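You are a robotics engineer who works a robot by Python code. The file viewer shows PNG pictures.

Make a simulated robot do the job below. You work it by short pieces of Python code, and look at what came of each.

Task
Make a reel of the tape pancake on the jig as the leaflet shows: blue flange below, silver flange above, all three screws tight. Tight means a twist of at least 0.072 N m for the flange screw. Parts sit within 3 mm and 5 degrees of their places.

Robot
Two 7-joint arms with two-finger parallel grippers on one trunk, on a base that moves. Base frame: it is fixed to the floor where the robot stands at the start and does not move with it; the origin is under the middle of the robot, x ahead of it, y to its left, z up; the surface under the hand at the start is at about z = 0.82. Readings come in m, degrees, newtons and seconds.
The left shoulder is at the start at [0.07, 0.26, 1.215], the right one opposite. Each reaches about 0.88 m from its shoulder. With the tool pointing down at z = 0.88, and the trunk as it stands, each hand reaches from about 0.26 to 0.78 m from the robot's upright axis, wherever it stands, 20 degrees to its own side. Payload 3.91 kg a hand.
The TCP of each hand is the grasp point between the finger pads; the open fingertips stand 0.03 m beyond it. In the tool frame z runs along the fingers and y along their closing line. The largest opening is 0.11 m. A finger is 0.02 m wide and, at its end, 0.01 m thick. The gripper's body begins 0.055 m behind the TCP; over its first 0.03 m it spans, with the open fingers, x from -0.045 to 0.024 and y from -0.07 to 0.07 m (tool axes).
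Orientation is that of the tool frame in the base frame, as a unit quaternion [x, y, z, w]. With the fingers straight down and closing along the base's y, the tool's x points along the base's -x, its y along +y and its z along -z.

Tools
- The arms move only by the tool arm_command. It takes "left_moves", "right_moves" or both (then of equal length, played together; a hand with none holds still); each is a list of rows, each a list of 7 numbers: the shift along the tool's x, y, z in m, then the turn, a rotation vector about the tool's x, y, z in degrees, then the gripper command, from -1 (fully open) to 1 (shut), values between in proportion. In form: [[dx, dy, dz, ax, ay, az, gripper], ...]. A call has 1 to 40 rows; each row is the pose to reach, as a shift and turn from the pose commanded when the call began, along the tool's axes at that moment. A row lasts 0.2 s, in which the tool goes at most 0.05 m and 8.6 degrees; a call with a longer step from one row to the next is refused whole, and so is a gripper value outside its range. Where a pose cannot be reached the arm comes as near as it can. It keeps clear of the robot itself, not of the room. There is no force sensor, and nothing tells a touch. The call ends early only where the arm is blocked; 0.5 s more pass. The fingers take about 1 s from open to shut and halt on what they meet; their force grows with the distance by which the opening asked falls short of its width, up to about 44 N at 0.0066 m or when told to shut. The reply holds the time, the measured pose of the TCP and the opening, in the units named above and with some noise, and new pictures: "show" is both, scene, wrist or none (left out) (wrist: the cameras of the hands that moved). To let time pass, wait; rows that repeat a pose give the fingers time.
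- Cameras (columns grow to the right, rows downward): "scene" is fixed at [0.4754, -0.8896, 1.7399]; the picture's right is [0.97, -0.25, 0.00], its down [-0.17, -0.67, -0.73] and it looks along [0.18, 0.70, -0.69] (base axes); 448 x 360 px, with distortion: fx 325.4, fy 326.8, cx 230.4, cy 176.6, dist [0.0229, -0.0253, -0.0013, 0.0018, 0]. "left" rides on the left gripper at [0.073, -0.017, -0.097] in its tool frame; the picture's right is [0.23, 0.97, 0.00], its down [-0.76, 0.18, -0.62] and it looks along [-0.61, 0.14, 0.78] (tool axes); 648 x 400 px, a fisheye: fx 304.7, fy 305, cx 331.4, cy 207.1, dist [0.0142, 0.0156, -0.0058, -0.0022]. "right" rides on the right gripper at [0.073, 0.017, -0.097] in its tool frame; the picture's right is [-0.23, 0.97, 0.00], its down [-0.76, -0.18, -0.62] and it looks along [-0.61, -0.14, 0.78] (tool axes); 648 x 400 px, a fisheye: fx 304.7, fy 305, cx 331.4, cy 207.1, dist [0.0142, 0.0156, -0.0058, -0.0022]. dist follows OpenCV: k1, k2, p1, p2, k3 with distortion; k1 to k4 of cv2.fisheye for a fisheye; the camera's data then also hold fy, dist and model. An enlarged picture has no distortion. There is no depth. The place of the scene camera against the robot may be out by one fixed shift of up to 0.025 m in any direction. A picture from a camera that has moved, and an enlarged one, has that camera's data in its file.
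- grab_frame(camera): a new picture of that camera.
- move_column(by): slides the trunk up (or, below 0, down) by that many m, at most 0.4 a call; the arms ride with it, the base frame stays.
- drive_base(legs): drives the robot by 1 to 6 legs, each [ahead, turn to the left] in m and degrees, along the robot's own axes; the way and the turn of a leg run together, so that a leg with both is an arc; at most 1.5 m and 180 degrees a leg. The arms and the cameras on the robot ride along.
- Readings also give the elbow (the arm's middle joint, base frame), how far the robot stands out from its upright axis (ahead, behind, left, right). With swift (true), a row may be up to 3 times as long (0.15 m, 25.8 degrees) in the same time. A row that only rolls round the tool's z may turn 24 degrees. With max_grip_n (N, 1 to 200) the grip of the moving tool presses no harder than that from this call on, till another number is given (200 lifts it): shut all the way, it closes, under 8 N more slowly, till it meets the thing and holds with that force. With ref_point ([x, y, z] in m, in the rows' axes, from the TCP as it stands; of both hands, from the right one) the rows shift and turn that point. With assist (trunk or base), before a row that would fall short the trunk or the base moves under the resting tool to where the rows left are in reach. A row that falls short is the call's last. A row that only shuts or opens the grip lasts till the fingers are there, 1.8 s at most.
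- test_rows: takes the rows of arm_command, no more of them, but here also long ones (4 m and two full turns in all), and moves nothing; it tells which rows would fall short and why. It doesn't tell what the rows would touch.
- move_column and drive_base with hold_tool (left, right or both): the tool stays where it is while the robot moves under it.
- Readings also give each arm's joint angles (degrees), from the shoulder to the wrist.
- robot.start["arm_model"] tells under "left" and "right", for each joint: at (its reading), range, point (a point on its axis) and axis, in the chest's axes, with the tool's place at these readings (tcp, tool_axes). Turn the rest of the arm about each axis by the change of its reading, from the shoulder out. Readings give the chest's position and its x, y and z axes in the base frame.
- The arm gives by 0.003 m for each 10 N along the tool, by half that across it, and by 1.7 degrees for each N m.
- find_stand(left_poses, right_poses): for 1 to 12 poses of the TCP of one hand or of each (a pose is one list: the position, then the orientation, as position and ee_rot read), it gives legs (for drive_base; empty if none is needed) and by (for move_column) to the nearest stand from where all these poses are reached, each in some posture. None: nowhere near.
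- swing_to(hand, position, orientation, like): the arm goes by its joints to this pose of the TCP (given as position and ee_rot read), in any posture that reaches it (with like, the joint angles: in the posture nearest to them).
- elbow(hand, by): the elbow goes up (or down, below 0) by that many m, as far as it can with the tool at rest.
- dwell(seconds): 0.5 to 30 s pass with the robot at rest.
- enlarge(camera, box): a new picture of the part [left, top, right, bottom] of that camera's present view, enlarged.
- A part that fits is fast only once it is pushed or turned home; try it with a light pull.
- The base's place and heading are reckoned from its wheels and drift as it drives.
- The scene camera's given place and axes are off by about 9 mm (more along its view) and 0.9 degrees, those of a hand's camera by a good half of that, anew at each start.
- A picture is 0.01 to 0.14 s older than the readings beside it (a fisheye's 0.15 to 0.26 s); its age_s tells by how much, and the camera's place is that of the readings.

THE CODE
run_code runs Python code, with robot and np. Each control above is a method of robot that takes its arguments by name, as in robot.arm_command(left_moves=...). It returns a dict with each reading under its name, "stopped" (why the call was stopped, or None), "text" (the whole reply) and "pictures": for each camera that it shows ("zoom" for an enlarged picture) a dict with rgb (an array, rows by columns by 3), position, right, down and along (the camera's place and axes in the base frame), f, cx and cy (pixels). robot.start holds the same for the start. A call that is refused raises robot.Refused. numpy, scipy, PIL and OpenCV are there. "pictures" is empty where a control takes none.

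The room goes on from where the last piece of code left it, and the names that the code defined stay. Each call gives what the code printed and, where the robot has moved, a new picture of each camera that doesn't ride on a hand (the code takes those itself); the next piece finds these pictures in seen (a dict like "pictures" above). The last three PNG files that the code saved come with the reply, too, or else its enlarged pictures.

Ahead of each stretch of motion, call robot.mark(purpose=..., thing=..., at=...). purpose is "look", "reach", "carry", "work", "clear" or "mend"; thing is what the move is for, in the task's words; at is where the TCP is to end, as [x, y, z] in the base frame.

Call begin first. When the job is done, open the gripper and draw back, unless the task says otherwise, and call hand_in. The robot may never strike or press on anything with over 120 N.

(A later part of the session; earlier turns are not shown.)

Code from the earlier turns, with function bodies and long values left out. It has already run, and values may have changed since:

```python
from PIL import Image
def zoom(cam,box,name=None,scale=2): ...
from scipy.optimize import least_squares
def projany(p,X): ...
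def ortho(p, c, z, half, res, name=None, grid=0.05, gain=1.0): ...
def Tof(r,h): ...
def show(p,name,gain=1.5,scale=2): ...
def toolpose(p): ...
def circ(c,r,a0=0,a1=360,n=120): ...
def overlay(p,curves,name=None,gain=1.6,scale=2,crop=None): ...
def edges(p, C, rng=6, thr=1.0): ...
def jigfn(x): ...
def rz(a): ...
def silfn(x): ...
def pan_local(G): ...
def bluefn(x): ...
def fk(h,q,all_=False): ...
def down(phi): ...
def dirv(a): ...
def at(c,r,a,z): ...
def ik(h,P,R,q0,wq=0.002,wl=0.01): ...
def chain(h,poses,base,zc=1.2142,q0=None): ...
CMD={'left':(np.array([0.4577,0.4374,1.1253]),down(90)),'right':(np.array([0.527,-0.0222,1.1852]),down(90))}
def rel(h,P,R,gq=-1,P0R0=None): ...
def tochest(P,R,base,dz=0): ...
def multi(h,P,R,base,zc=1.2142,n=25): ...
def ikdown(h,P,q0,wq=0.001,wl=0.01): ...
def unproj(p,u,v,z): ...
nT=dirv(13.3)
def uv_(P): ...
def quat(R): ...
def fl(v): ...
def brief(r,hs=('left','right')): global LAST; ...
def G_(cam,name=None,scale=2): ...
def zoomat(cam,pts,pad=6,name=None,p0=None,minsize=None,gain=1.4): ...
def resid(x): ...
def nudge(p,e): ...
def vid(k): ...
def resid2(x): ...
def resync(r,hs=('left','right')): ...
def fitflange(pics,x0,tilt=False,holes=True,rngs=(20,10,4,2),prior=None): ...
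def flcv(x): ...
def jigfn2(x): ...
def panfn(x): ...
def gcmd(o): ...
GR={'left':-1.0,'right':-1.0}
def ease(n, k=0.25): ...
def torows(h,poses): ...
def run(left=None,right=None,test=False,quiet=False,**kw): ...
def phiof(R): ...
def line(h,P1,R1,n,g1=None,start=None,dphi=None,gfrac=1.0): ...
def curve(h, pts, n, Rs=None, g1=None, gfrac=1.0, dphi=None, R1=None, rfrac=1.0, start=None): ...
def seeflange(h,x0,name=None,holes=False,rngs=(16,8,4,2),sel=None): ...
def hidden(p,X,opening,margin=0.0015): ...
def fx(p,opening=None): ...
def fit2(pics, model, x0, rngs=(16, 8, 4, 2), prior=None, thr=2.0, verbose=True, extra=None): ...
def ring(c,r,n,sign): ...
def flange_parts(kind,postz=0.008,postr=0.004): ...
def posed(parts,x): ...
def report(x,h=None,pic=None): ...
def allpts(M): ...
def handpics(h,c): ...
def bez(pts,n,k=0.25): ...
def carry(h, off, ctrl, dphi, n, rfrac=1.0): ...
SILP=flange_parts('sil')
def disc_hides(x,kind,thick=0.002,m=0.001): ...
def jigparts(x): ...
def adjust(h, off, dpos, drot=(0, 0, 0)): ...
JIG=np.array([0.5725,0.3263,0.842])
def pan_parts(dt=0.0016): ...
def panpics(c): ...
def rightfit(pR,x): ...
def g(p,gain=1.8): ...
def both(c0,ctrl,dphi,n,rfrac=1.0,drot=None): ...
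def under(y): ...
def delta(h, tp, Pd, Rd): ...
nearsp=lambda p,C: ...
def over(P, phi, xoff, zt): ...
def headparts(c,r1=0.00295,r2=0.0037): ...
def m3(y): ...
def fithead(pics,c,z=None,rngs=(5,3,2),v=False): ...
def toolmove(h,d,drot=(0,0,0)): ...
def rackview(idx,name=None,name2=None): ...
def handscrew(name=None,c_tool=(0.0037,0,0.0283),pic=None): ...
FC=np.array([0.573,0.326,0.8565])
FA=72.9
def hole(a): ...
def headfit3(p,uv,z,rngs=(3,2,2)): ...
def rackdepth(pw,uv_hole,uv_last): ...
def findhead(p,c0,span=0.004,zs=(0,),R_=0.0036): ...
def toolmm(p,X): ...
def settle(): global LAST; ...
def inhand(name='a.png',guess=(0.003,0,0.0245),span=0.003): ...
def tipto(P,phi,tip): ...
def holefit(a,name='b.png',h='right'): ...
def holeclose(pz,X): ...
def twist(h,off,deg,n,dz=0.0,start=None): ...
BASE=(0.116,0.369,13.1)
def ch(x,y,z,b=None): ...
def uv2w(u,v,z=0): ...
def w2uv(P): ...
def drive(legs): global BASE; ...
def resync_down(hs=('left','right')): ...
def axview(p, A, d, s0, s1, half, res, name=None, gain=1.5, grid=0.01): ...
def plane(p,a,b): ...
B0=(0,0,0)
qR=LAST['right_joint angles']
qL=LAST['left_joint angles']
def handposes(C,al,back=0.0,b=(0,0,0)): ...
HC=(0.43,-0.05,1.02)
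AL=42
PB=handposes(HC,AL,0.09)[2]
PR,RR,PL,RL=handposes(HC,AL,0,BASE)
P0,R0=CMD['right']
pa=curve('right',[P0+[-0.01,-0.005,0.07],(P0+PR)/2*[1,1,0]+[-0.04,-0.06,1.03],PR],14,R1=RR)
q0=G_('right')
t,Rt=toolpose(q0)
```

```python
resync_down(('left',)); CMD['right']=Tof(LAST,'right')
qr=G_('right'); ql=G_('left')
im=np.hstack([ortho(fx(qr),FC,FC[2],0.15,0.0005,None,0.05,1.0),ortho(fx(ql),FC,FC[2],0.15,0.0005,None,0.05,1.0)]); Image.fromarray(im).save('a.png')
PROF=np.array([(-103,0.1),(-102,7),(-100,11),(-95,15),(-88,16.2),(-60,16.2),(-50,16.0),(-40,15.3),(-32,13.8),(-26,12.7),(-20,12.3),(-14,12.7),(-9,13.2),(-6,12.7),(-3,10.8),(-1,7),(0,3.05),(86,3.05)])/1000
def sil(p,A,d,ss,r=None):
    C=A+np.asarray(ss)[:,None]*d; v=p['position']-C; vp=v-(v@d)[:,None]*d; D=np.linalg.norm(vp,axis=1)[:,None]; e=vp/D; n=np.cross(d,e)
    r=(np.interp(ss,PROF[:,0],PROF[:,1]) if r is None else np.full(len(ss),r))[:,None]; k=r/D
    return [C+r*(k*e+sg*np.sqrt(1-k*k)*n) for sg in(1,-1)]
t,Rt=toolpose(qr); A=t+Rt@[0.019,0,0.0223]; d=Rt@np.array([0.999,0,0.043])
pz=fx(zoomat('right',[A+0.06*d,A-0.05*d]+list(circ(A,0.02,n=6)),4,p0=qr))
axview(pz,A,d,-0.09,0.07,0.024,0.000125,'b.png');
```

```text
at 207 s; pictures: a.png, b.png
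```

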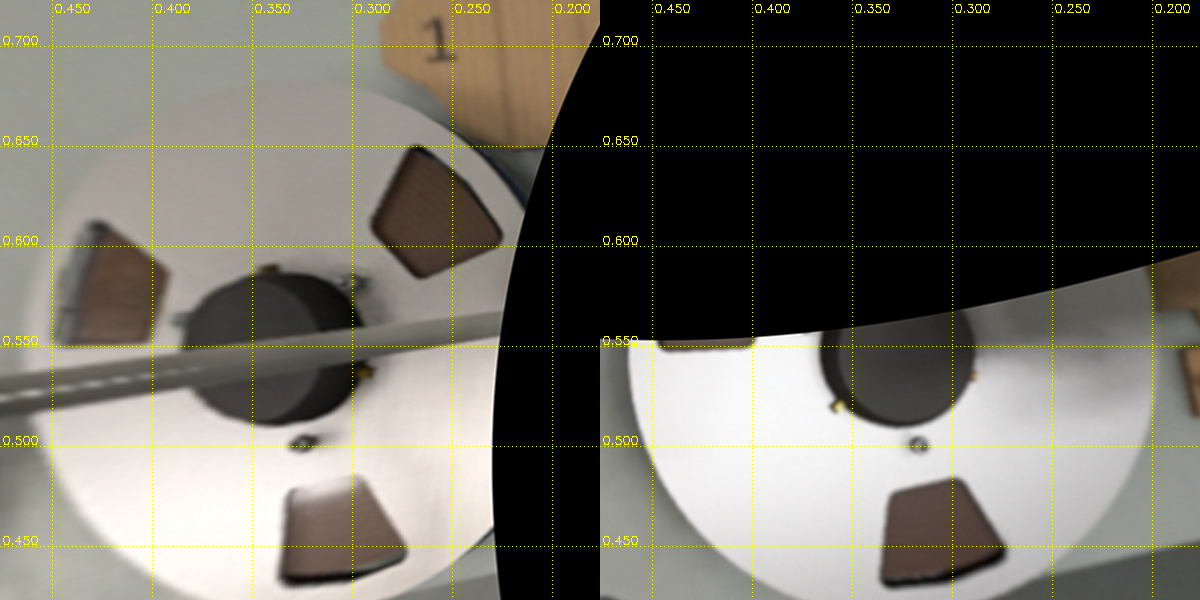

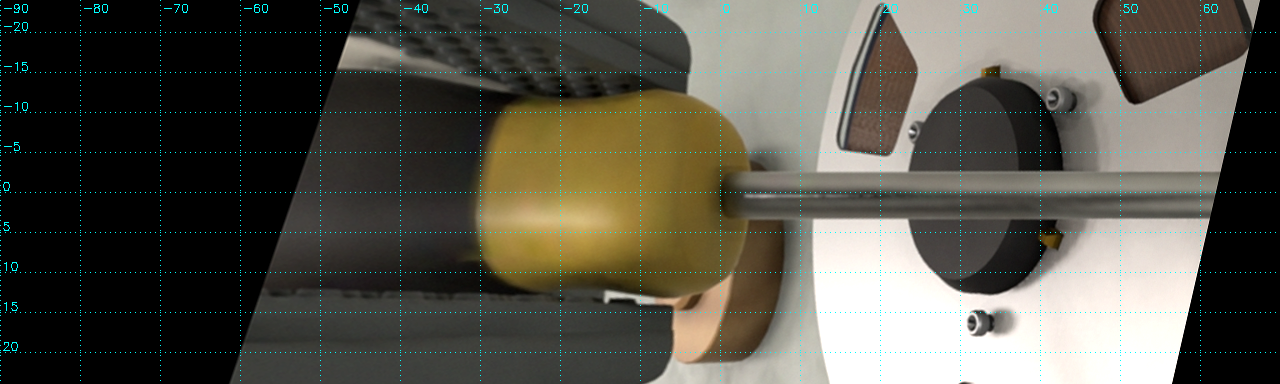

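```python
FC_old=FC.copy(); JIG_old=np.array(JIG).copy()
FC=np.array([0.5475,0.3275,0.8565]); JIG=JIG_old+(FC-FC_old)
pics=[fx(zoomat('left',circ(FC,0.13),2,p0=ql)),fx(zoomat('right',circ(FC,0.12),2,p0=qr))]
for p in pics:
    x=fit2([p],lambda x:posed(SILP[:1]+[(C,N) for C,N in SILP[2:]],x),[*FC,FA/1000,0,0],rngs=(16,8,4,2),extra=nearsp,prior=lambda x:[x[4]/0.003,x[5]/0.003]); report(x)
def leftpose(A,d,s,xh):
    xL=xh-(xh@d)*d; xL/=np.linalg.norm(xL); return A+s*d,np.array([xL,np.cross(d,xL),d]).T
xh=-Rt[:,1] if (-Rt[:,1])@nT>0 else Rt[:,1]
PB,RL=leftpose(A,d,-0.074-0.085,xh); P0=CMD['left'][0]
pl=curve('left',[P0+[0,-0.04,0.09],PB-0.04*d,PB],13,R1=RL,g1=gcmd(0.050),gfrac=0.6)
print(PB,np.round([p for p,_,_ in pl],3).tolist())
run(left=pl,test=True)
```

```text
n 280 med 0.16 inl 0.87
world [0.5467 0.3278 0.8544] yaw 73.17 tilt [0.13 0.01]
  n 297 med 0.17 inl 0.98
world [0.5489 0.3294 0.8575] yaw 73.08 tilt [0.16 0.02]
[0.5286 0.2859 1.1214] [[0.488, 0.468, 1.053], [0.488, 0.463, 1.062], [0.489, 0.453, 1.077], [0.492, 0.438, 1.094], [0.495, 0.42, 1.108], [0.499, 0.401, 1.12], [0.504, 0.38, 1.128], [0.51, 0.358, 1.133], [0.515, 0.336, 1.135], [0.521, 0.314, 1.134], [0.526, 0.297, 1.129], [0.528, 0.288, 1.124], [0.529, 0.286, 1.121]]
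every row is in reach
at 207 s; pictures: scene, 464_zoom.png, 465_zoom.png
```

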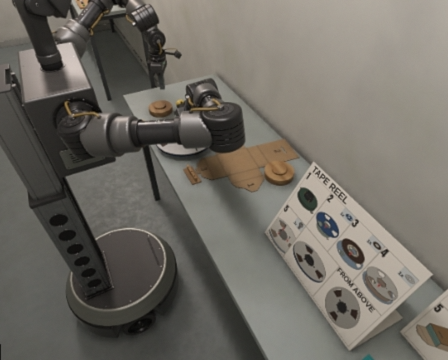

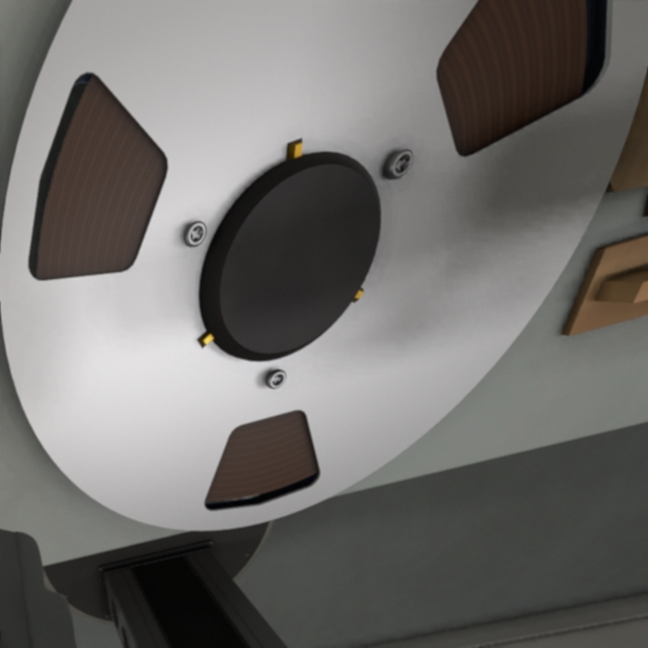

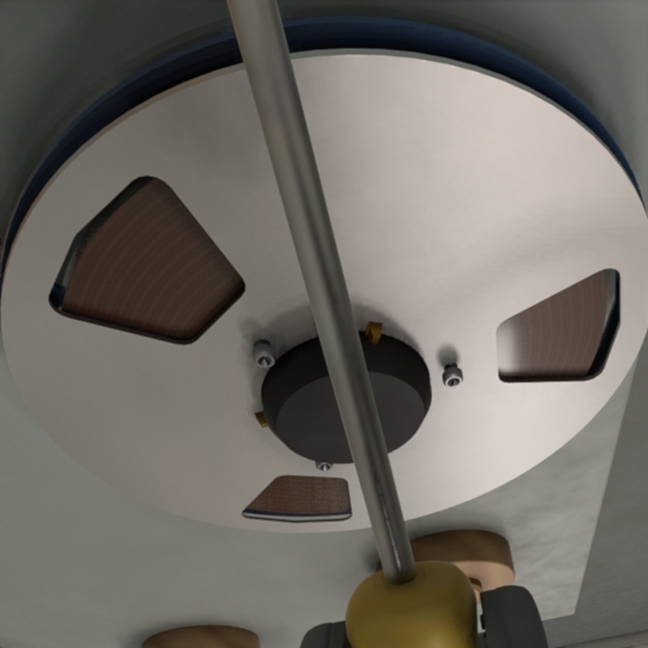

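```python
FC=np.array([0.5478,0.3286,0.856]); JIG=JIG_old+(FC-FC_old); FA=73.1
robot.mark(purpose='reach',thing='screwdriver',at=fl(PB))
r=run(left=pl,max_grip_n=25); settle()
ql=G_('left','a.png'); qr=G_('right'); t,Rt=toolpose(qr); A=t+Rt@[0.019,0,0.0223]; d=Rt@np.array([0.999,0,0.043])
pL=fx(zoomat('left',[A+0.11*d,A-0.11*d]+list(circ(A-0.08*d,0.025,n=6)),4,'b.png',p0=ql))
pR=fx(zoomat('right',[A+0.06*d,A-0.05*d]+list(circ(A,0.02,n=6)),4,p0=qr))
axview(pL,A,d,-0.125,0.115,0.026,0.00018,'c.png');
```

```text
t 210.3 stopped None
left [0.5293 0.286  1.1217] phi -76.5 z [ 0.166 -0.695 -0.699] open 0.0498 [109.4, 38.9, -96.4, 126.7, -38.7, 12.4, 9.6] err mm [0.7 0.1 0.3]
at 211 s; pictures: scene, a.png, b.png, c.png
```

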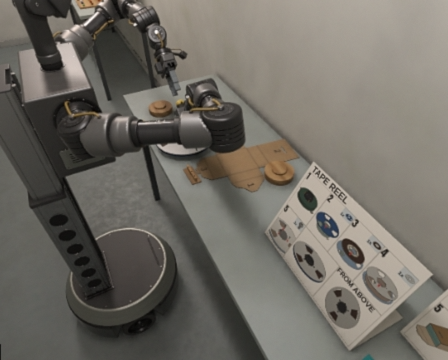

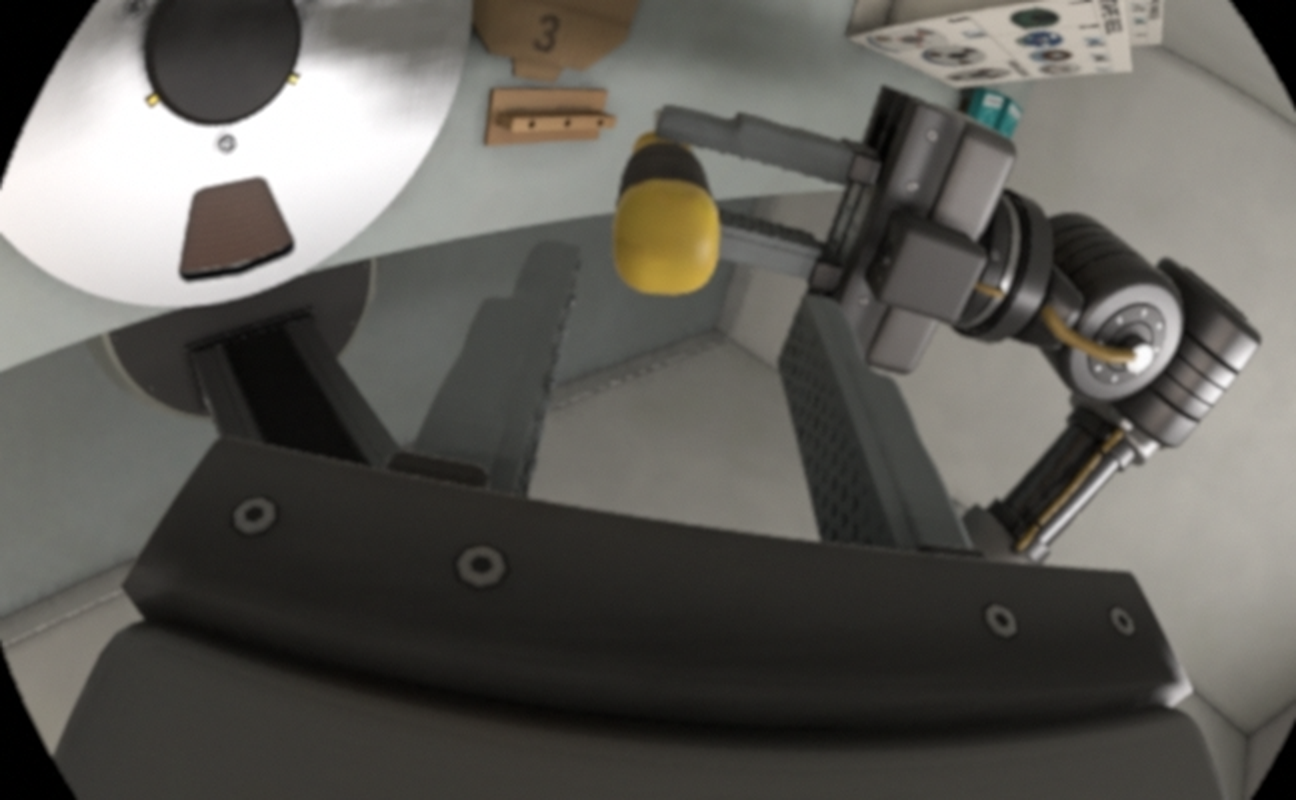

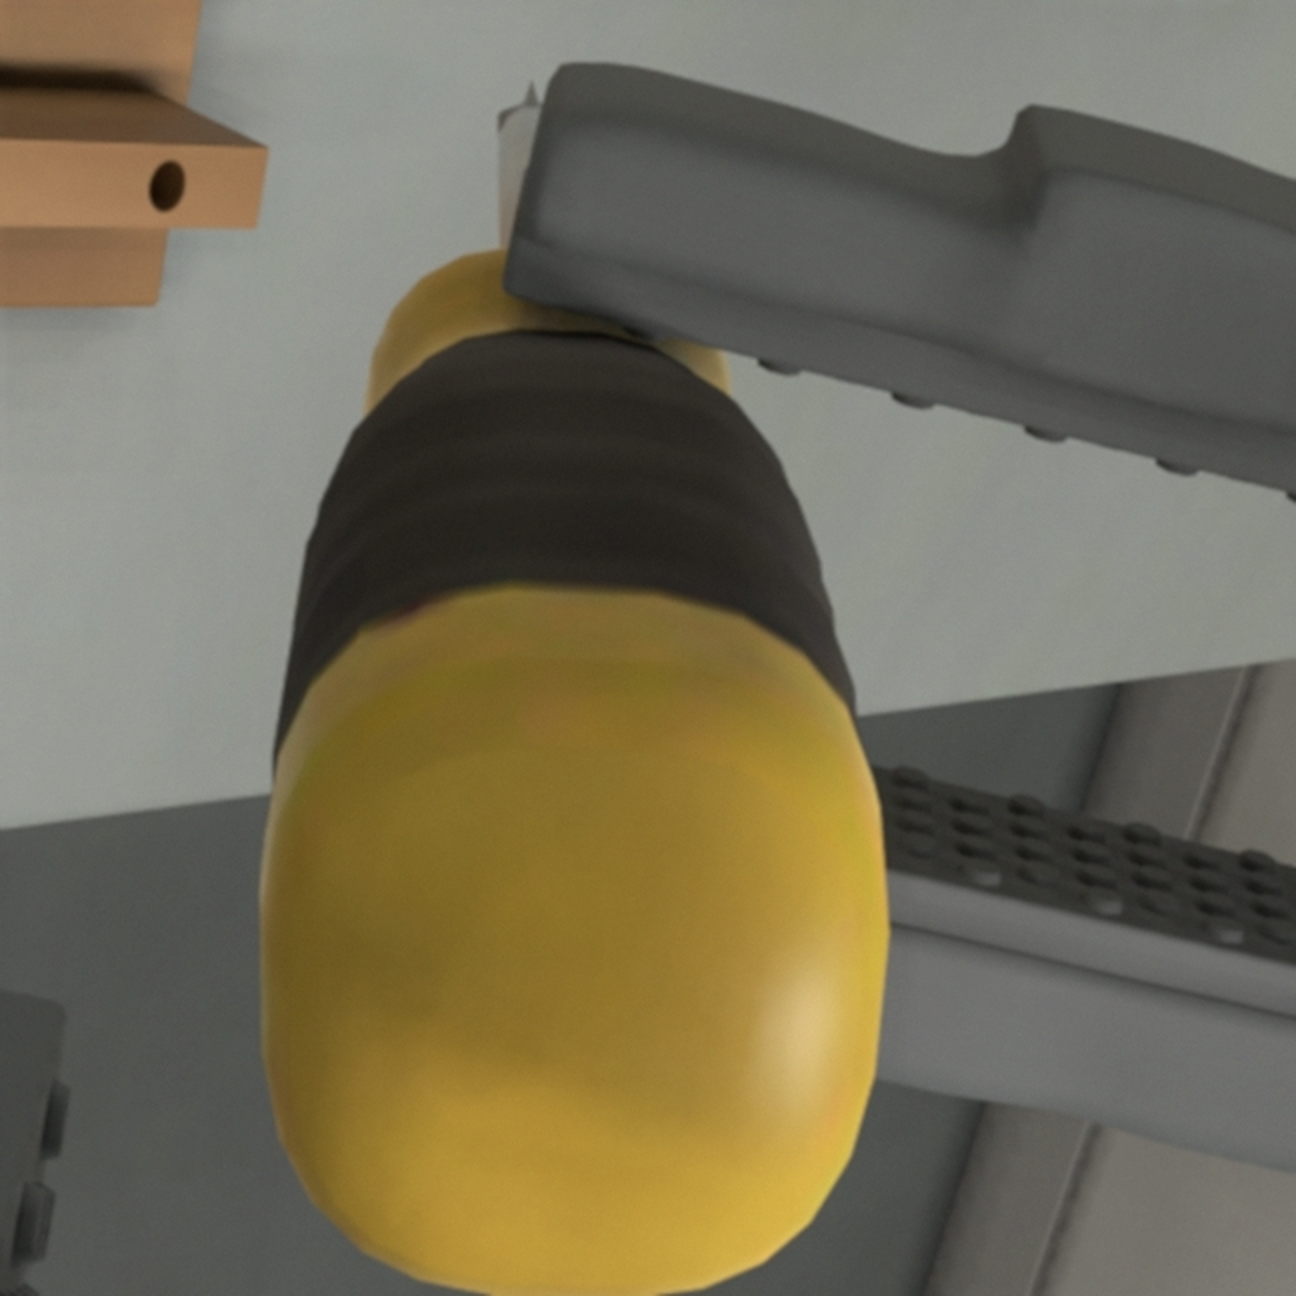

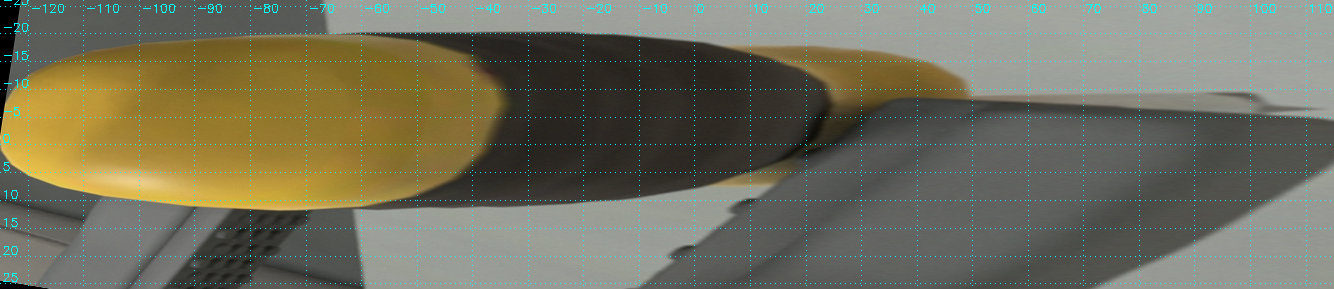

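```python
def fingerlines(t,R,op,zt=0.0323,hw=0.0096):
    out=[]
    for sg in(1,-1):
        y=sg*op/2
        zz=np.linspace(-0.05,zt,60); xx=np.linspace(-hw,hw,16)
        out.append(np.vstack([np.c_[np.full(60,hw),np.full(60,y),zz],np.c_[np.full(60,-hw),np.full(60,y),zz],np.c_[xx,np.full(16,y),np.full(16,zt)]])@R.T+t)
    return out
tR,RR_=pR['tool']
pL2=fx(zoom('left',[290,30,450,160])|{'cam':'left'})
overlay(pL2,fingerlines(tR,RR_,0.0266+0.0008),'a.png',gain=1.4);
pR2=fx(zoomat('right',circ(tR+RR_@[0,0,0.015],0.04,n=8),4,p0=qr))
overlay(pR2,fingerlines(tR,RR_,0.0266+0.0008),'b.png',gain=1.6);
```

```text
at 211 s; pictures: a.png, b.png
```

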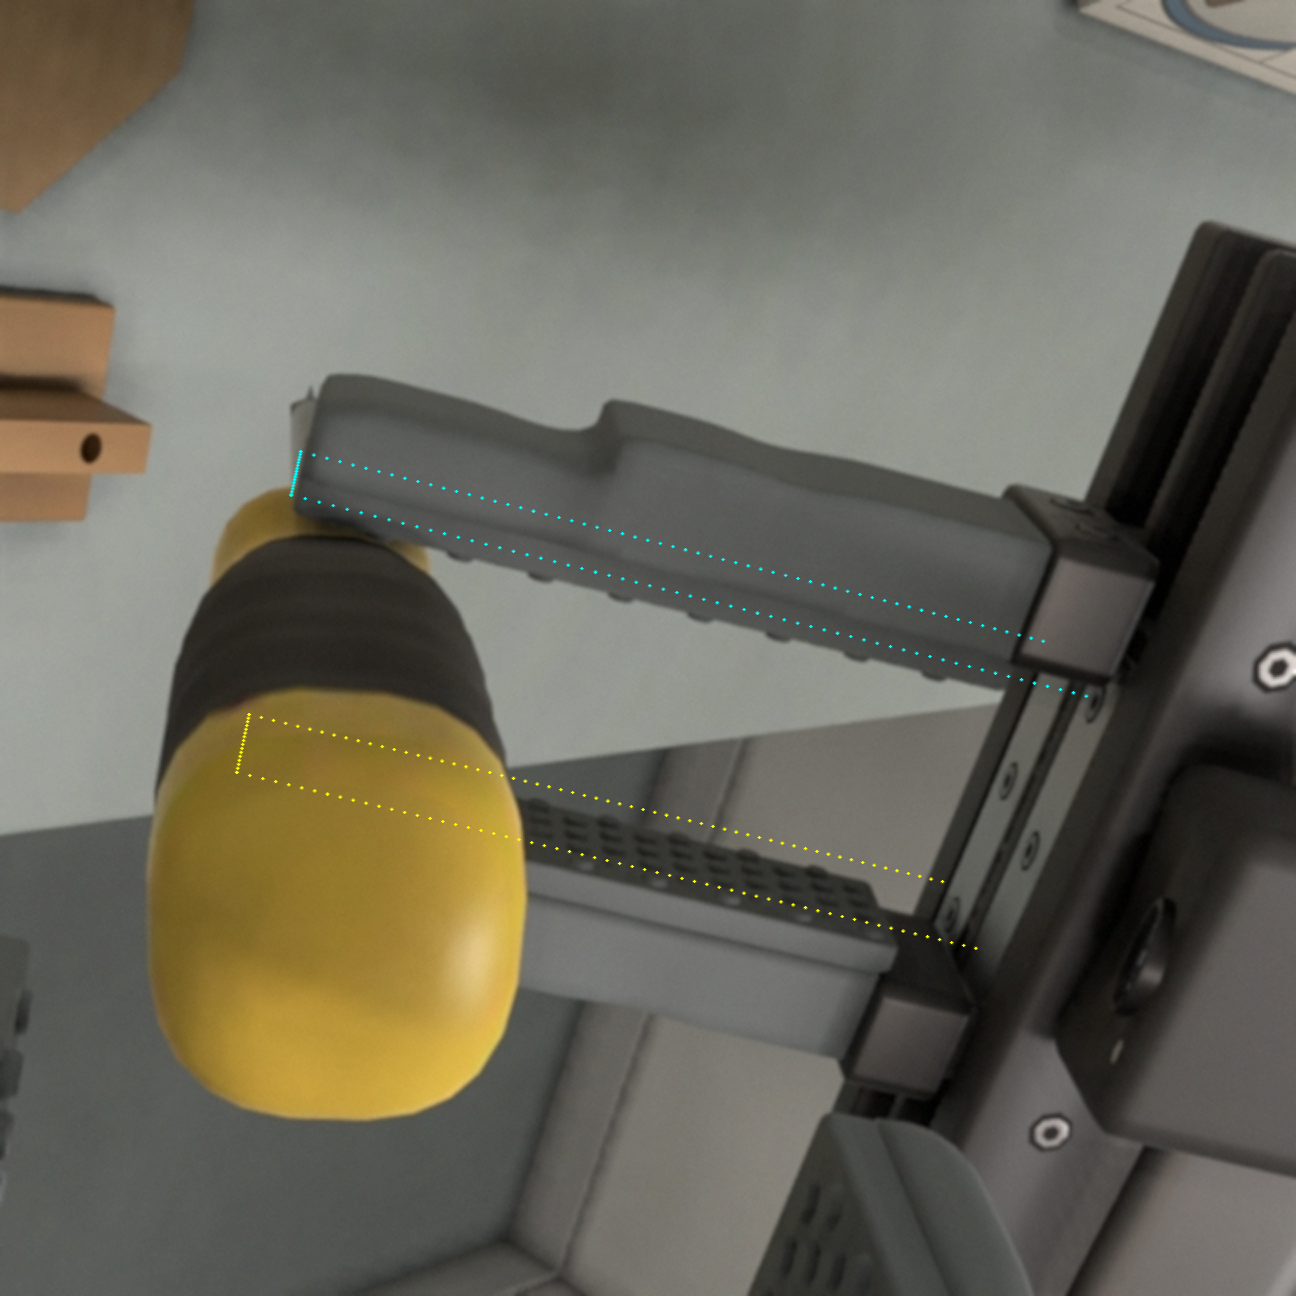

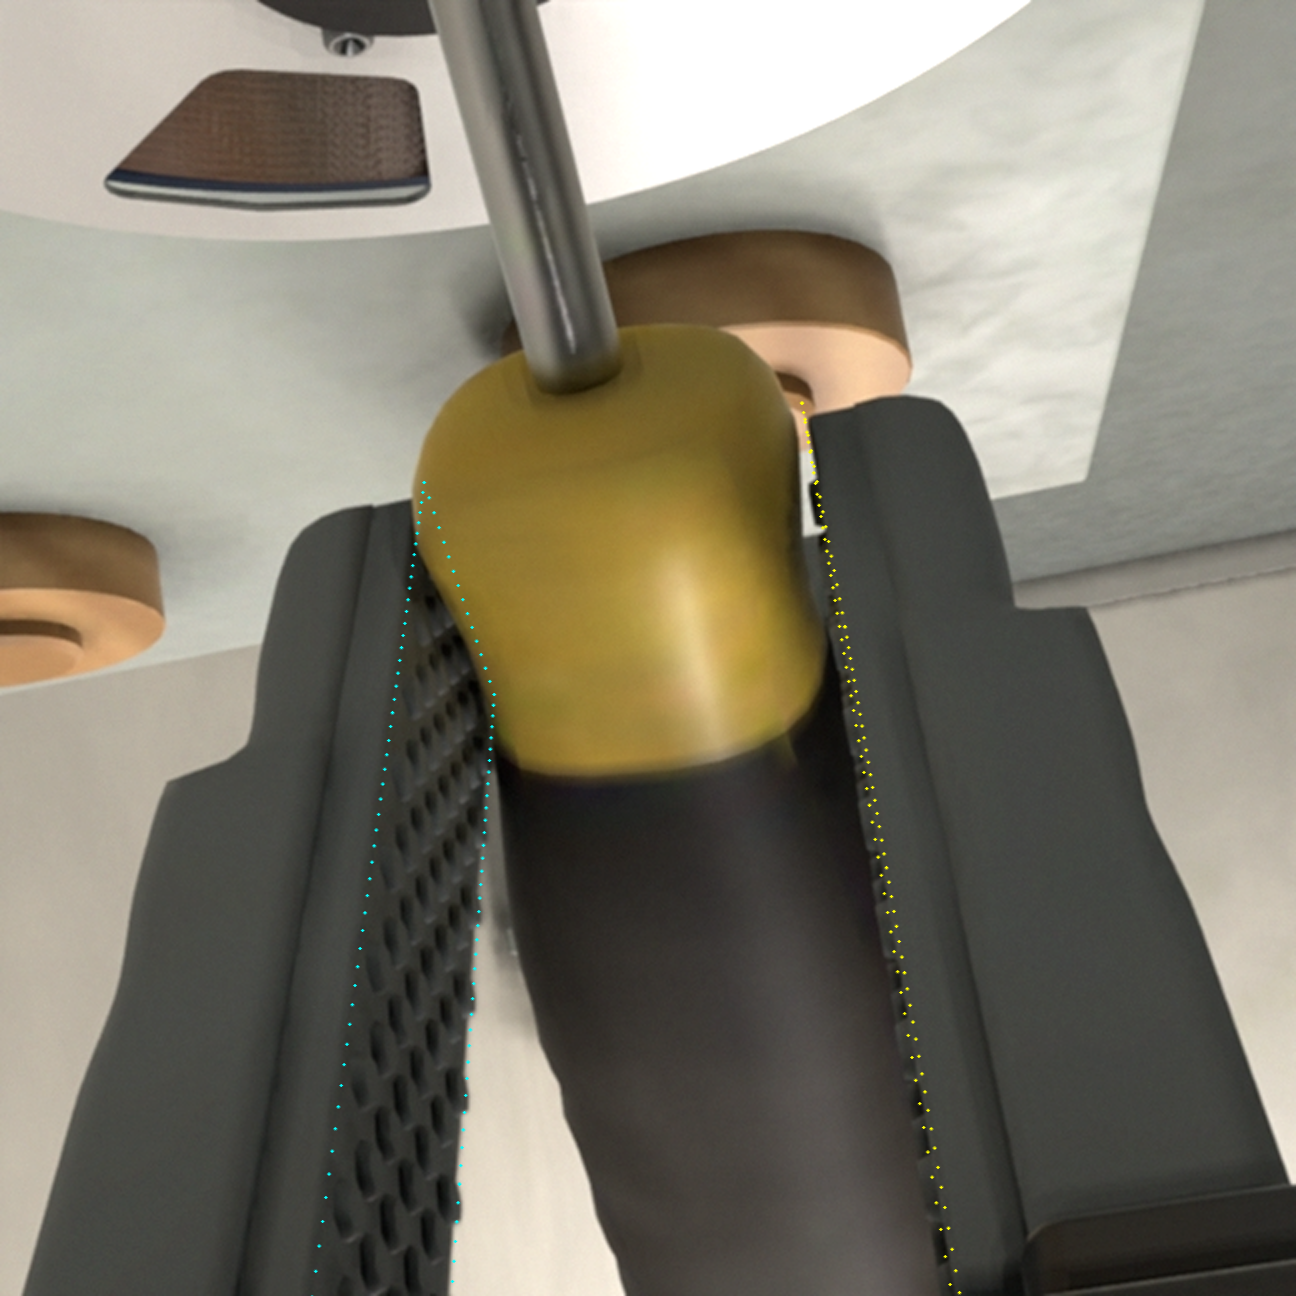

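```python
tL,RLm=pL['tool']
A2=A+RLm@[-0.0010,-0.0050,0]; d2_=d+RLm[:,1]*(-0.0125); d2_/=np.linalg.norm(d2_)
Pd,Rd=leftpose(A2,d2_,-0.074,RLm[:,0]); P,R=delta('left',(tL,RLm),Pd,Rd)
pl=curve('left',[P-0.07*d2_,P],8,R1=R,rfrac=0.5)
run(left=pl,test=True)
robot.mark(purpose='reach',thing='screwdriver',at=fl(P))
r=run(left=pl); settle()
ql=G_('left','a.png'); qr=G_('right'); tR,RR_=toolpose(qr); tL,RLm=toolpose(ql)
pL=fx(zoomat('left',[tL+RLm@[0,a,b] for a in(-0.03,0.03) for b in(-0.01,0.2)],4,p0=ql))
overlay(pL,fingerlines(tR,RR_,0.0274,0.031)+[np.array([tL+RLm@[0,0,s] for s in np.linspace(-0.03,0.18,60)])],'b.png',gain=1.5);
pR=fx(zoomat('right',circ(tR+RR_@[-0.02,0,0.02],0.045,n=8),4,p0=qr))
overlay(pR,fingerlines(tL,RLm,LAST['left_opening']+0.0008,0.031),'c.png',gain=1.8);
```

```text
every row is in reach
t 212.6 stopped None
left [0.5426 0.2279 1.0595] phi -77.0 z [ 0.164 -0.68  -0.715] open 0.0498 [102.9, 28.1, -99.7, 123.5, -36.7, 1.7, 8.7] err mm [ 0.5 -1.4  1.6]
at 213 s; pictures: scene, a.png, b.png, c.png
```

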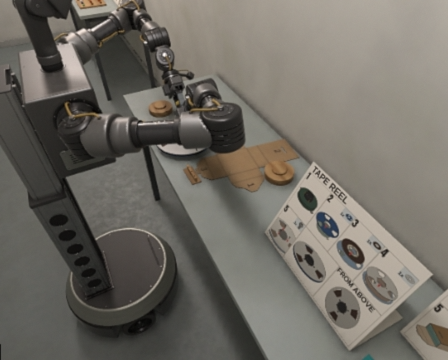

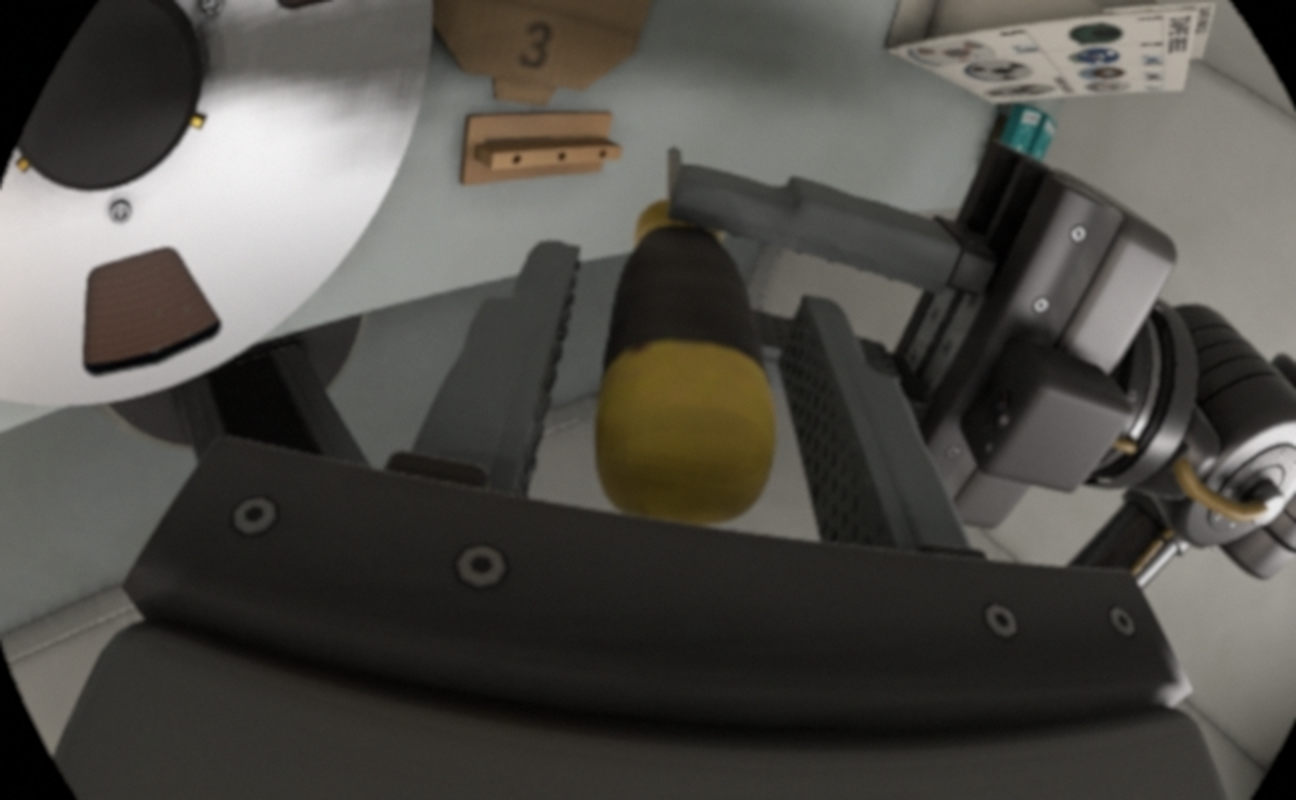

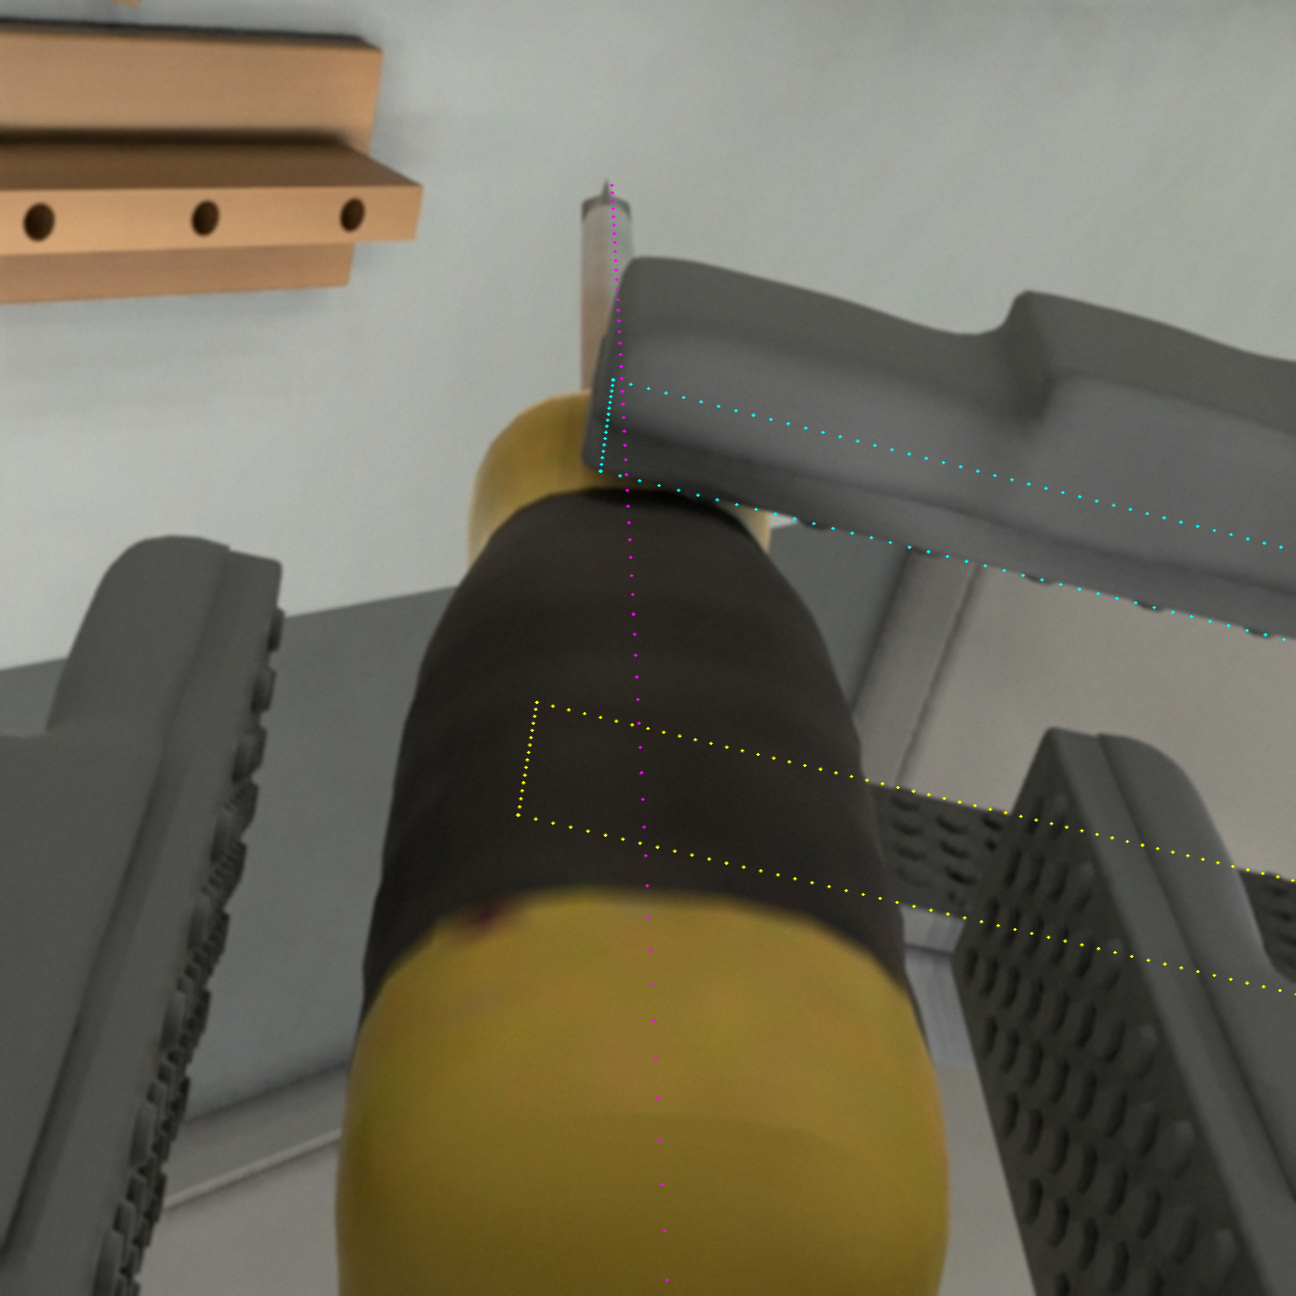

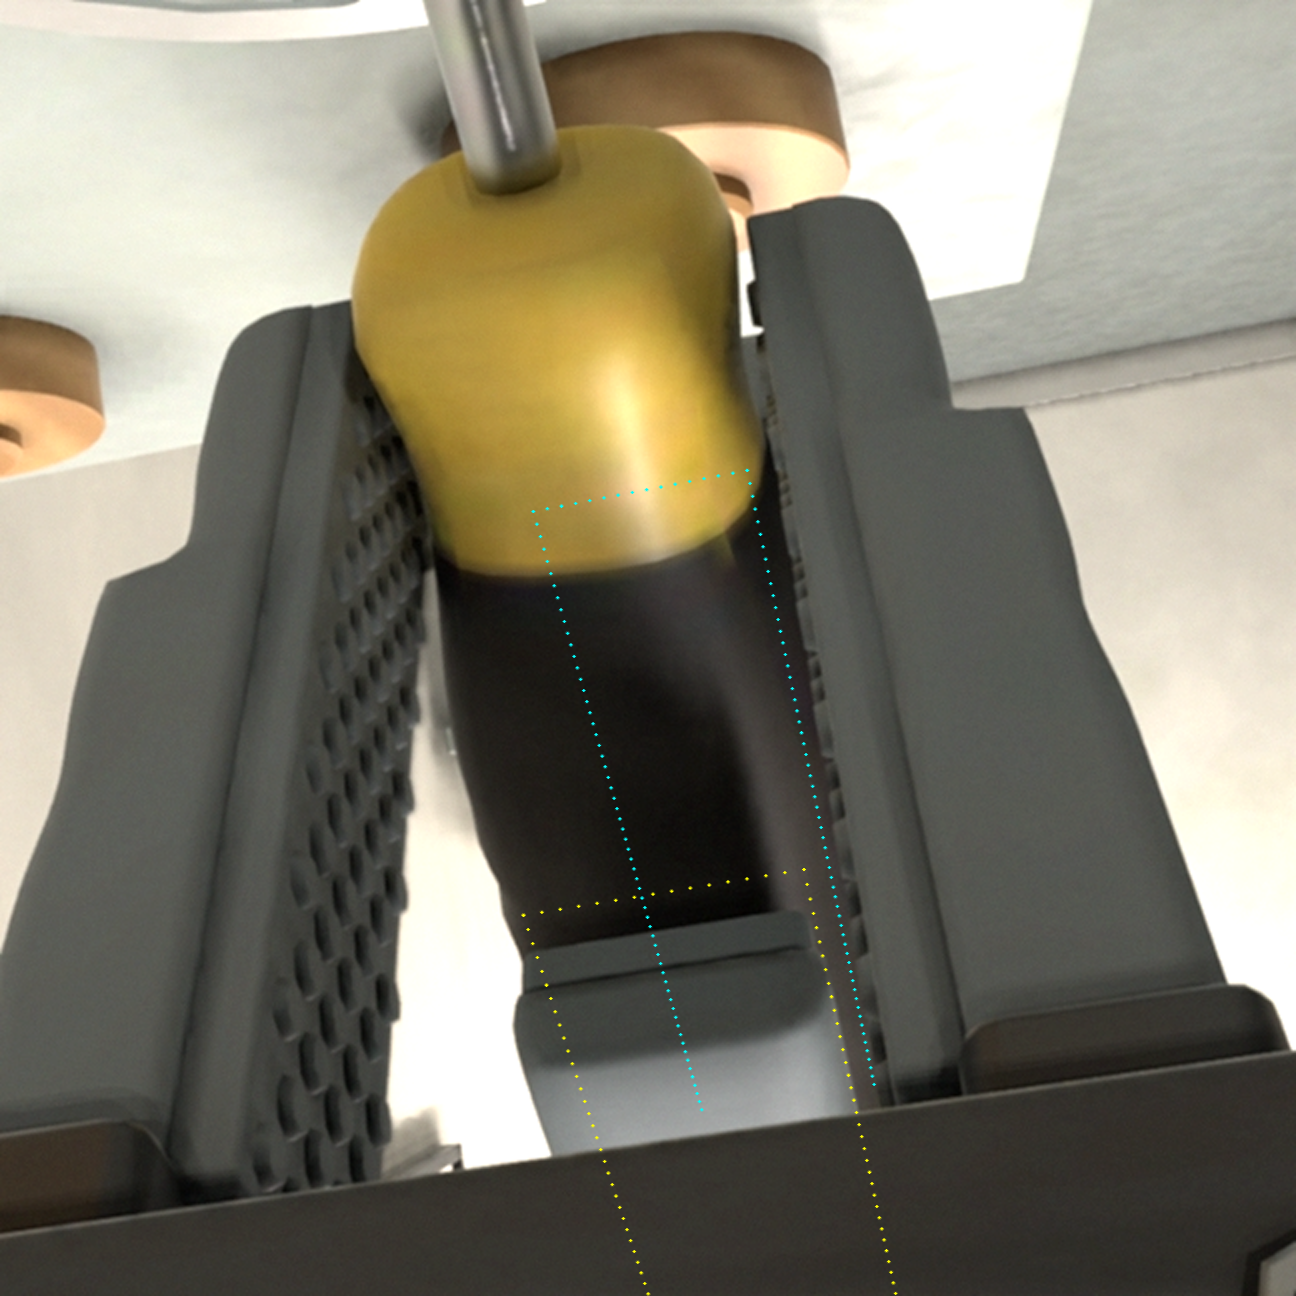

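```python
def fitaxis(pics,A,d,ssl,x0=(0,0,0,0),rngs=(14,8,4,2),prior=None,thr=1.5,ex=None,rfree=True):
    # silhouettes of shaft and handle; x = shift (2), tilt (2), radius changes
    e1=np.cross(d,[0,0,1.]) if ex is None else ex-(ex@d)*d; e1/=np.linalg.norm(e1); e2=np.cross(d,e1)
    nseg=sum(len(s) for s in ssl); x=np.r_[x0,np.zeros(nseg)]
    def ax(x): dd=d+x[2]*e1+x[3]*e2; return A+x[0]*e1+x[1]*e2,dd/np.linalg.norm(dd)
    def model(x):
        A_,d_=ax(x); out=[]; k=4
        for p,segs in zip(pics,ssl):
            for ss in segs:
                C=A_+np.asarray(ss)[:,None]*d_; v=p['position']-C; vp=v-(v@d_)[:,None]*d_; D=np.linalg.norm(vp,axis=1)[:,None]; e=vp/D; n=np.cross(d_,e)
                r=(np.interp(ss,PROF[:,0],PROF[:,1])+x[k])[:,None]; kk=r/D; k+=1
                out+=[(p,C+r*(kk*e+sg*np.sqrt(1-kk*kk)*n)) for sg in(1,-1)]
        return out
    for rg in rngs:
        sel=[edges(p,C,rg,thr) for p,C in model(x)]
        def f(x):
            o=[((projany(p,C[ok])-e[ok])*n[ok]).sum(1) for (p,C),(e,n,ok) in zip(model(x),sel)]+[x[4:]/0.002]
            if prior: o.append(np.atleast_1d(prior(*ax(x))))
            return np.concatenate(o)
        s=least_squares(f,x,loss='cauchy',f_scale=max(0.4,rg/6),x_scale=0.001); x=s.x
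    print('  n',len(s.fun),'med',np.median(np.abs(s.fun)).round(2),'dr mm',(x[4:]*1000).round(2))
    fitaxis.M=model(x); return ax(x)
def intool(tp,A,d,zs):
    a=tp[1].T@(A-tp[0]); e=tp[1].T@d; return np.array([a+e*(z-a[2])/e[2] for z in zs])*1000
pR=fx(zoomat('right',[tR+RR_@[0.08,0,0.028],tR+RR_@[-0.03,0,0.026]]+list(circ(tR+RR_@[0.02,0,0.026],0.02,n=6)),4,p0=qr))
A3,d3=fitaxis([pL,pR],tL+RLm[:,2]*0.074,RLm[:,2],[[np.linspace(-0.085,-0.05,40),np.linspace(0.068,0.084,16)],[np.linspace(0.006,0.055,50)]],ex=RLm[:,0])
print(intool(pL['tool'],A3,d3,[0,0.074,0.177]).round(2)); print('in right',toolmm(pR,A3),toolmm(pR,A3+0.1*d3),toolmm(pR,A3-0.028*d3))
overlay(pL,[C for p,C in fitaxis.M if p is pL],'a.png',gain=1.5);
```

```text
n 191 med 0.41 dr mm [ 0.16 -0.16  0.04]
[[  0.37   0.01   0.  ]
 [  0.55  -0.53  74.  ]
 [  0.81  -1.29 177.  ]]
in right [19.27 -0.31 27.29] [119.04  -0.57  34.05] [-8.67 -0.24 25.39]
at 213 s; pictures: a.png
```

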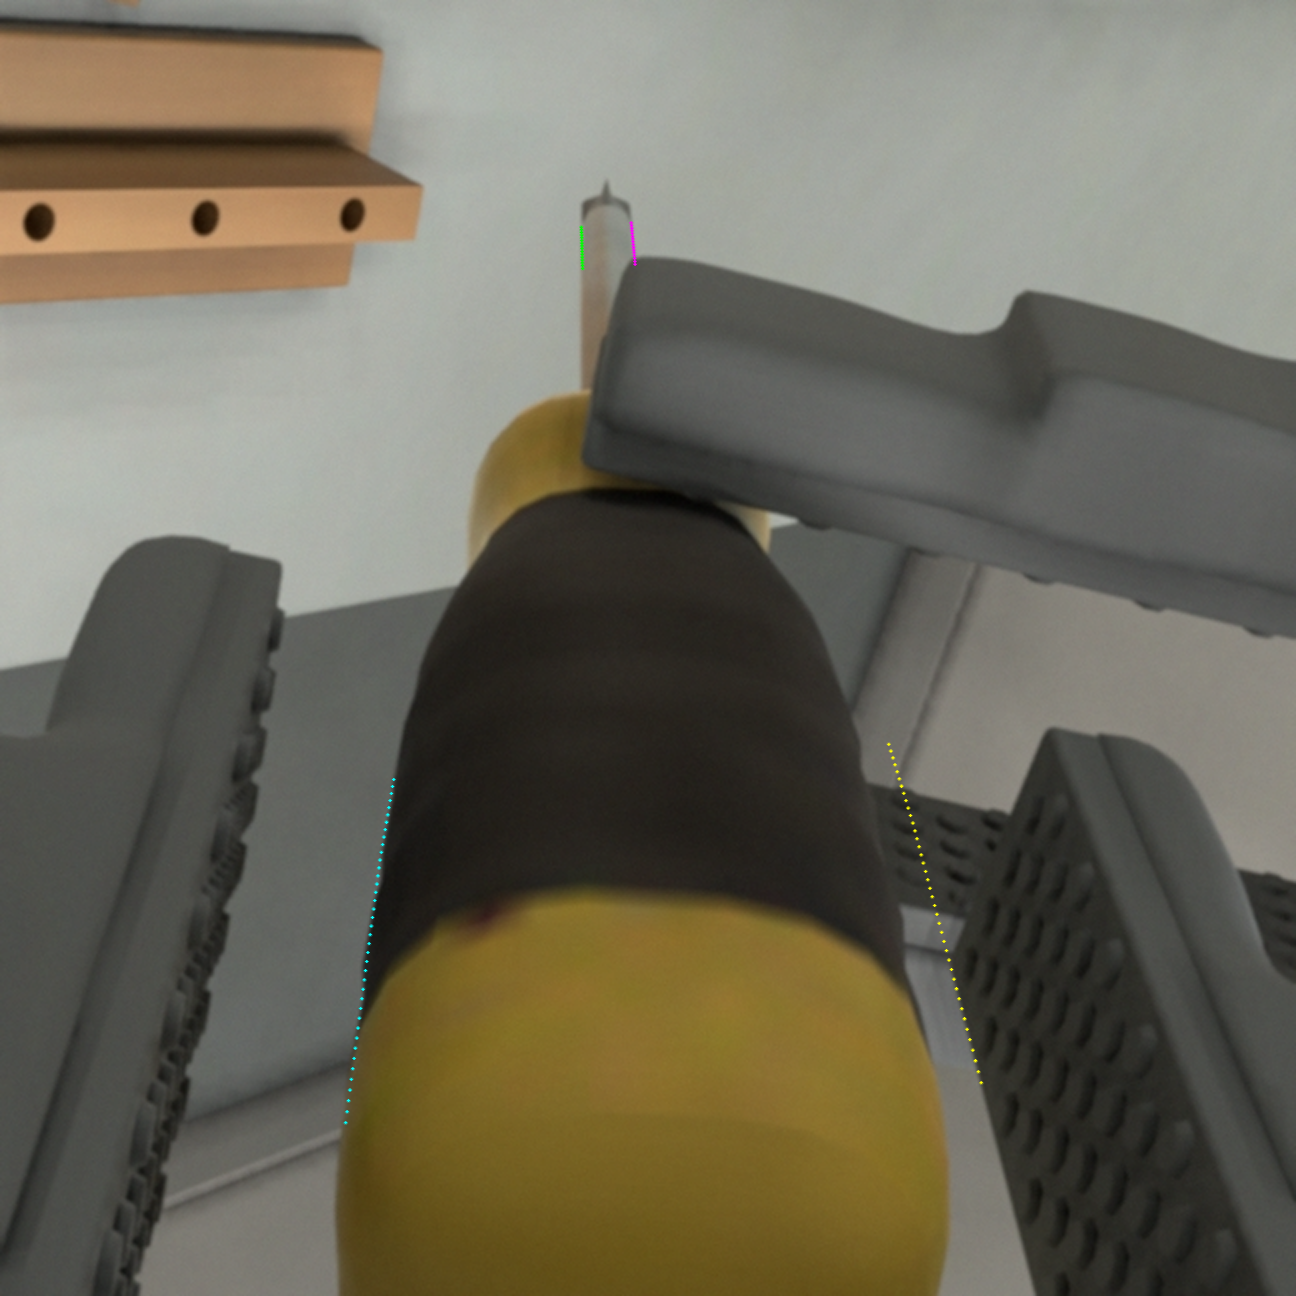

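```python
P,R=toolmove('left',[0.0002,-0.0010,0]); g0=GR['left']
robot.mark(purpose='reach',thing='screwdriver',at=fl(P))
r=run(left=[(P,R,gcmd(0.040)),(P,R,1.0)],max_grip_n=22)
HO={h:(CMD[h][0].copy(),CMD[h][1].copy()) for h in CMD}
ql=G_('left'); tL,RLm=toolpose(ql)
pL=fx(zoomat('left',[tL+RLm@[0,a,b] for a in(-0.03,0.03) for b in(-0.01,0.2)],4,p0=ql))
overlay(pL,[np.array([tL+RLm@[0,0,s] for s in np.linspace(-0.03,0.18,60)])],'a.png',gain=1.5);
```

```text
t 214.4 stopped None
left [0.5428 0.2299 1.0593] phi -76.9 z [ 0.165 -0.68  -0.715] open 0.029 [102.7, 28.3, -99.7, 123.4, -36.7, 1.8, 8.4] err mm [ 0.7 -0.2  2.1]
at 214 s; pictures: scene, a.png
```

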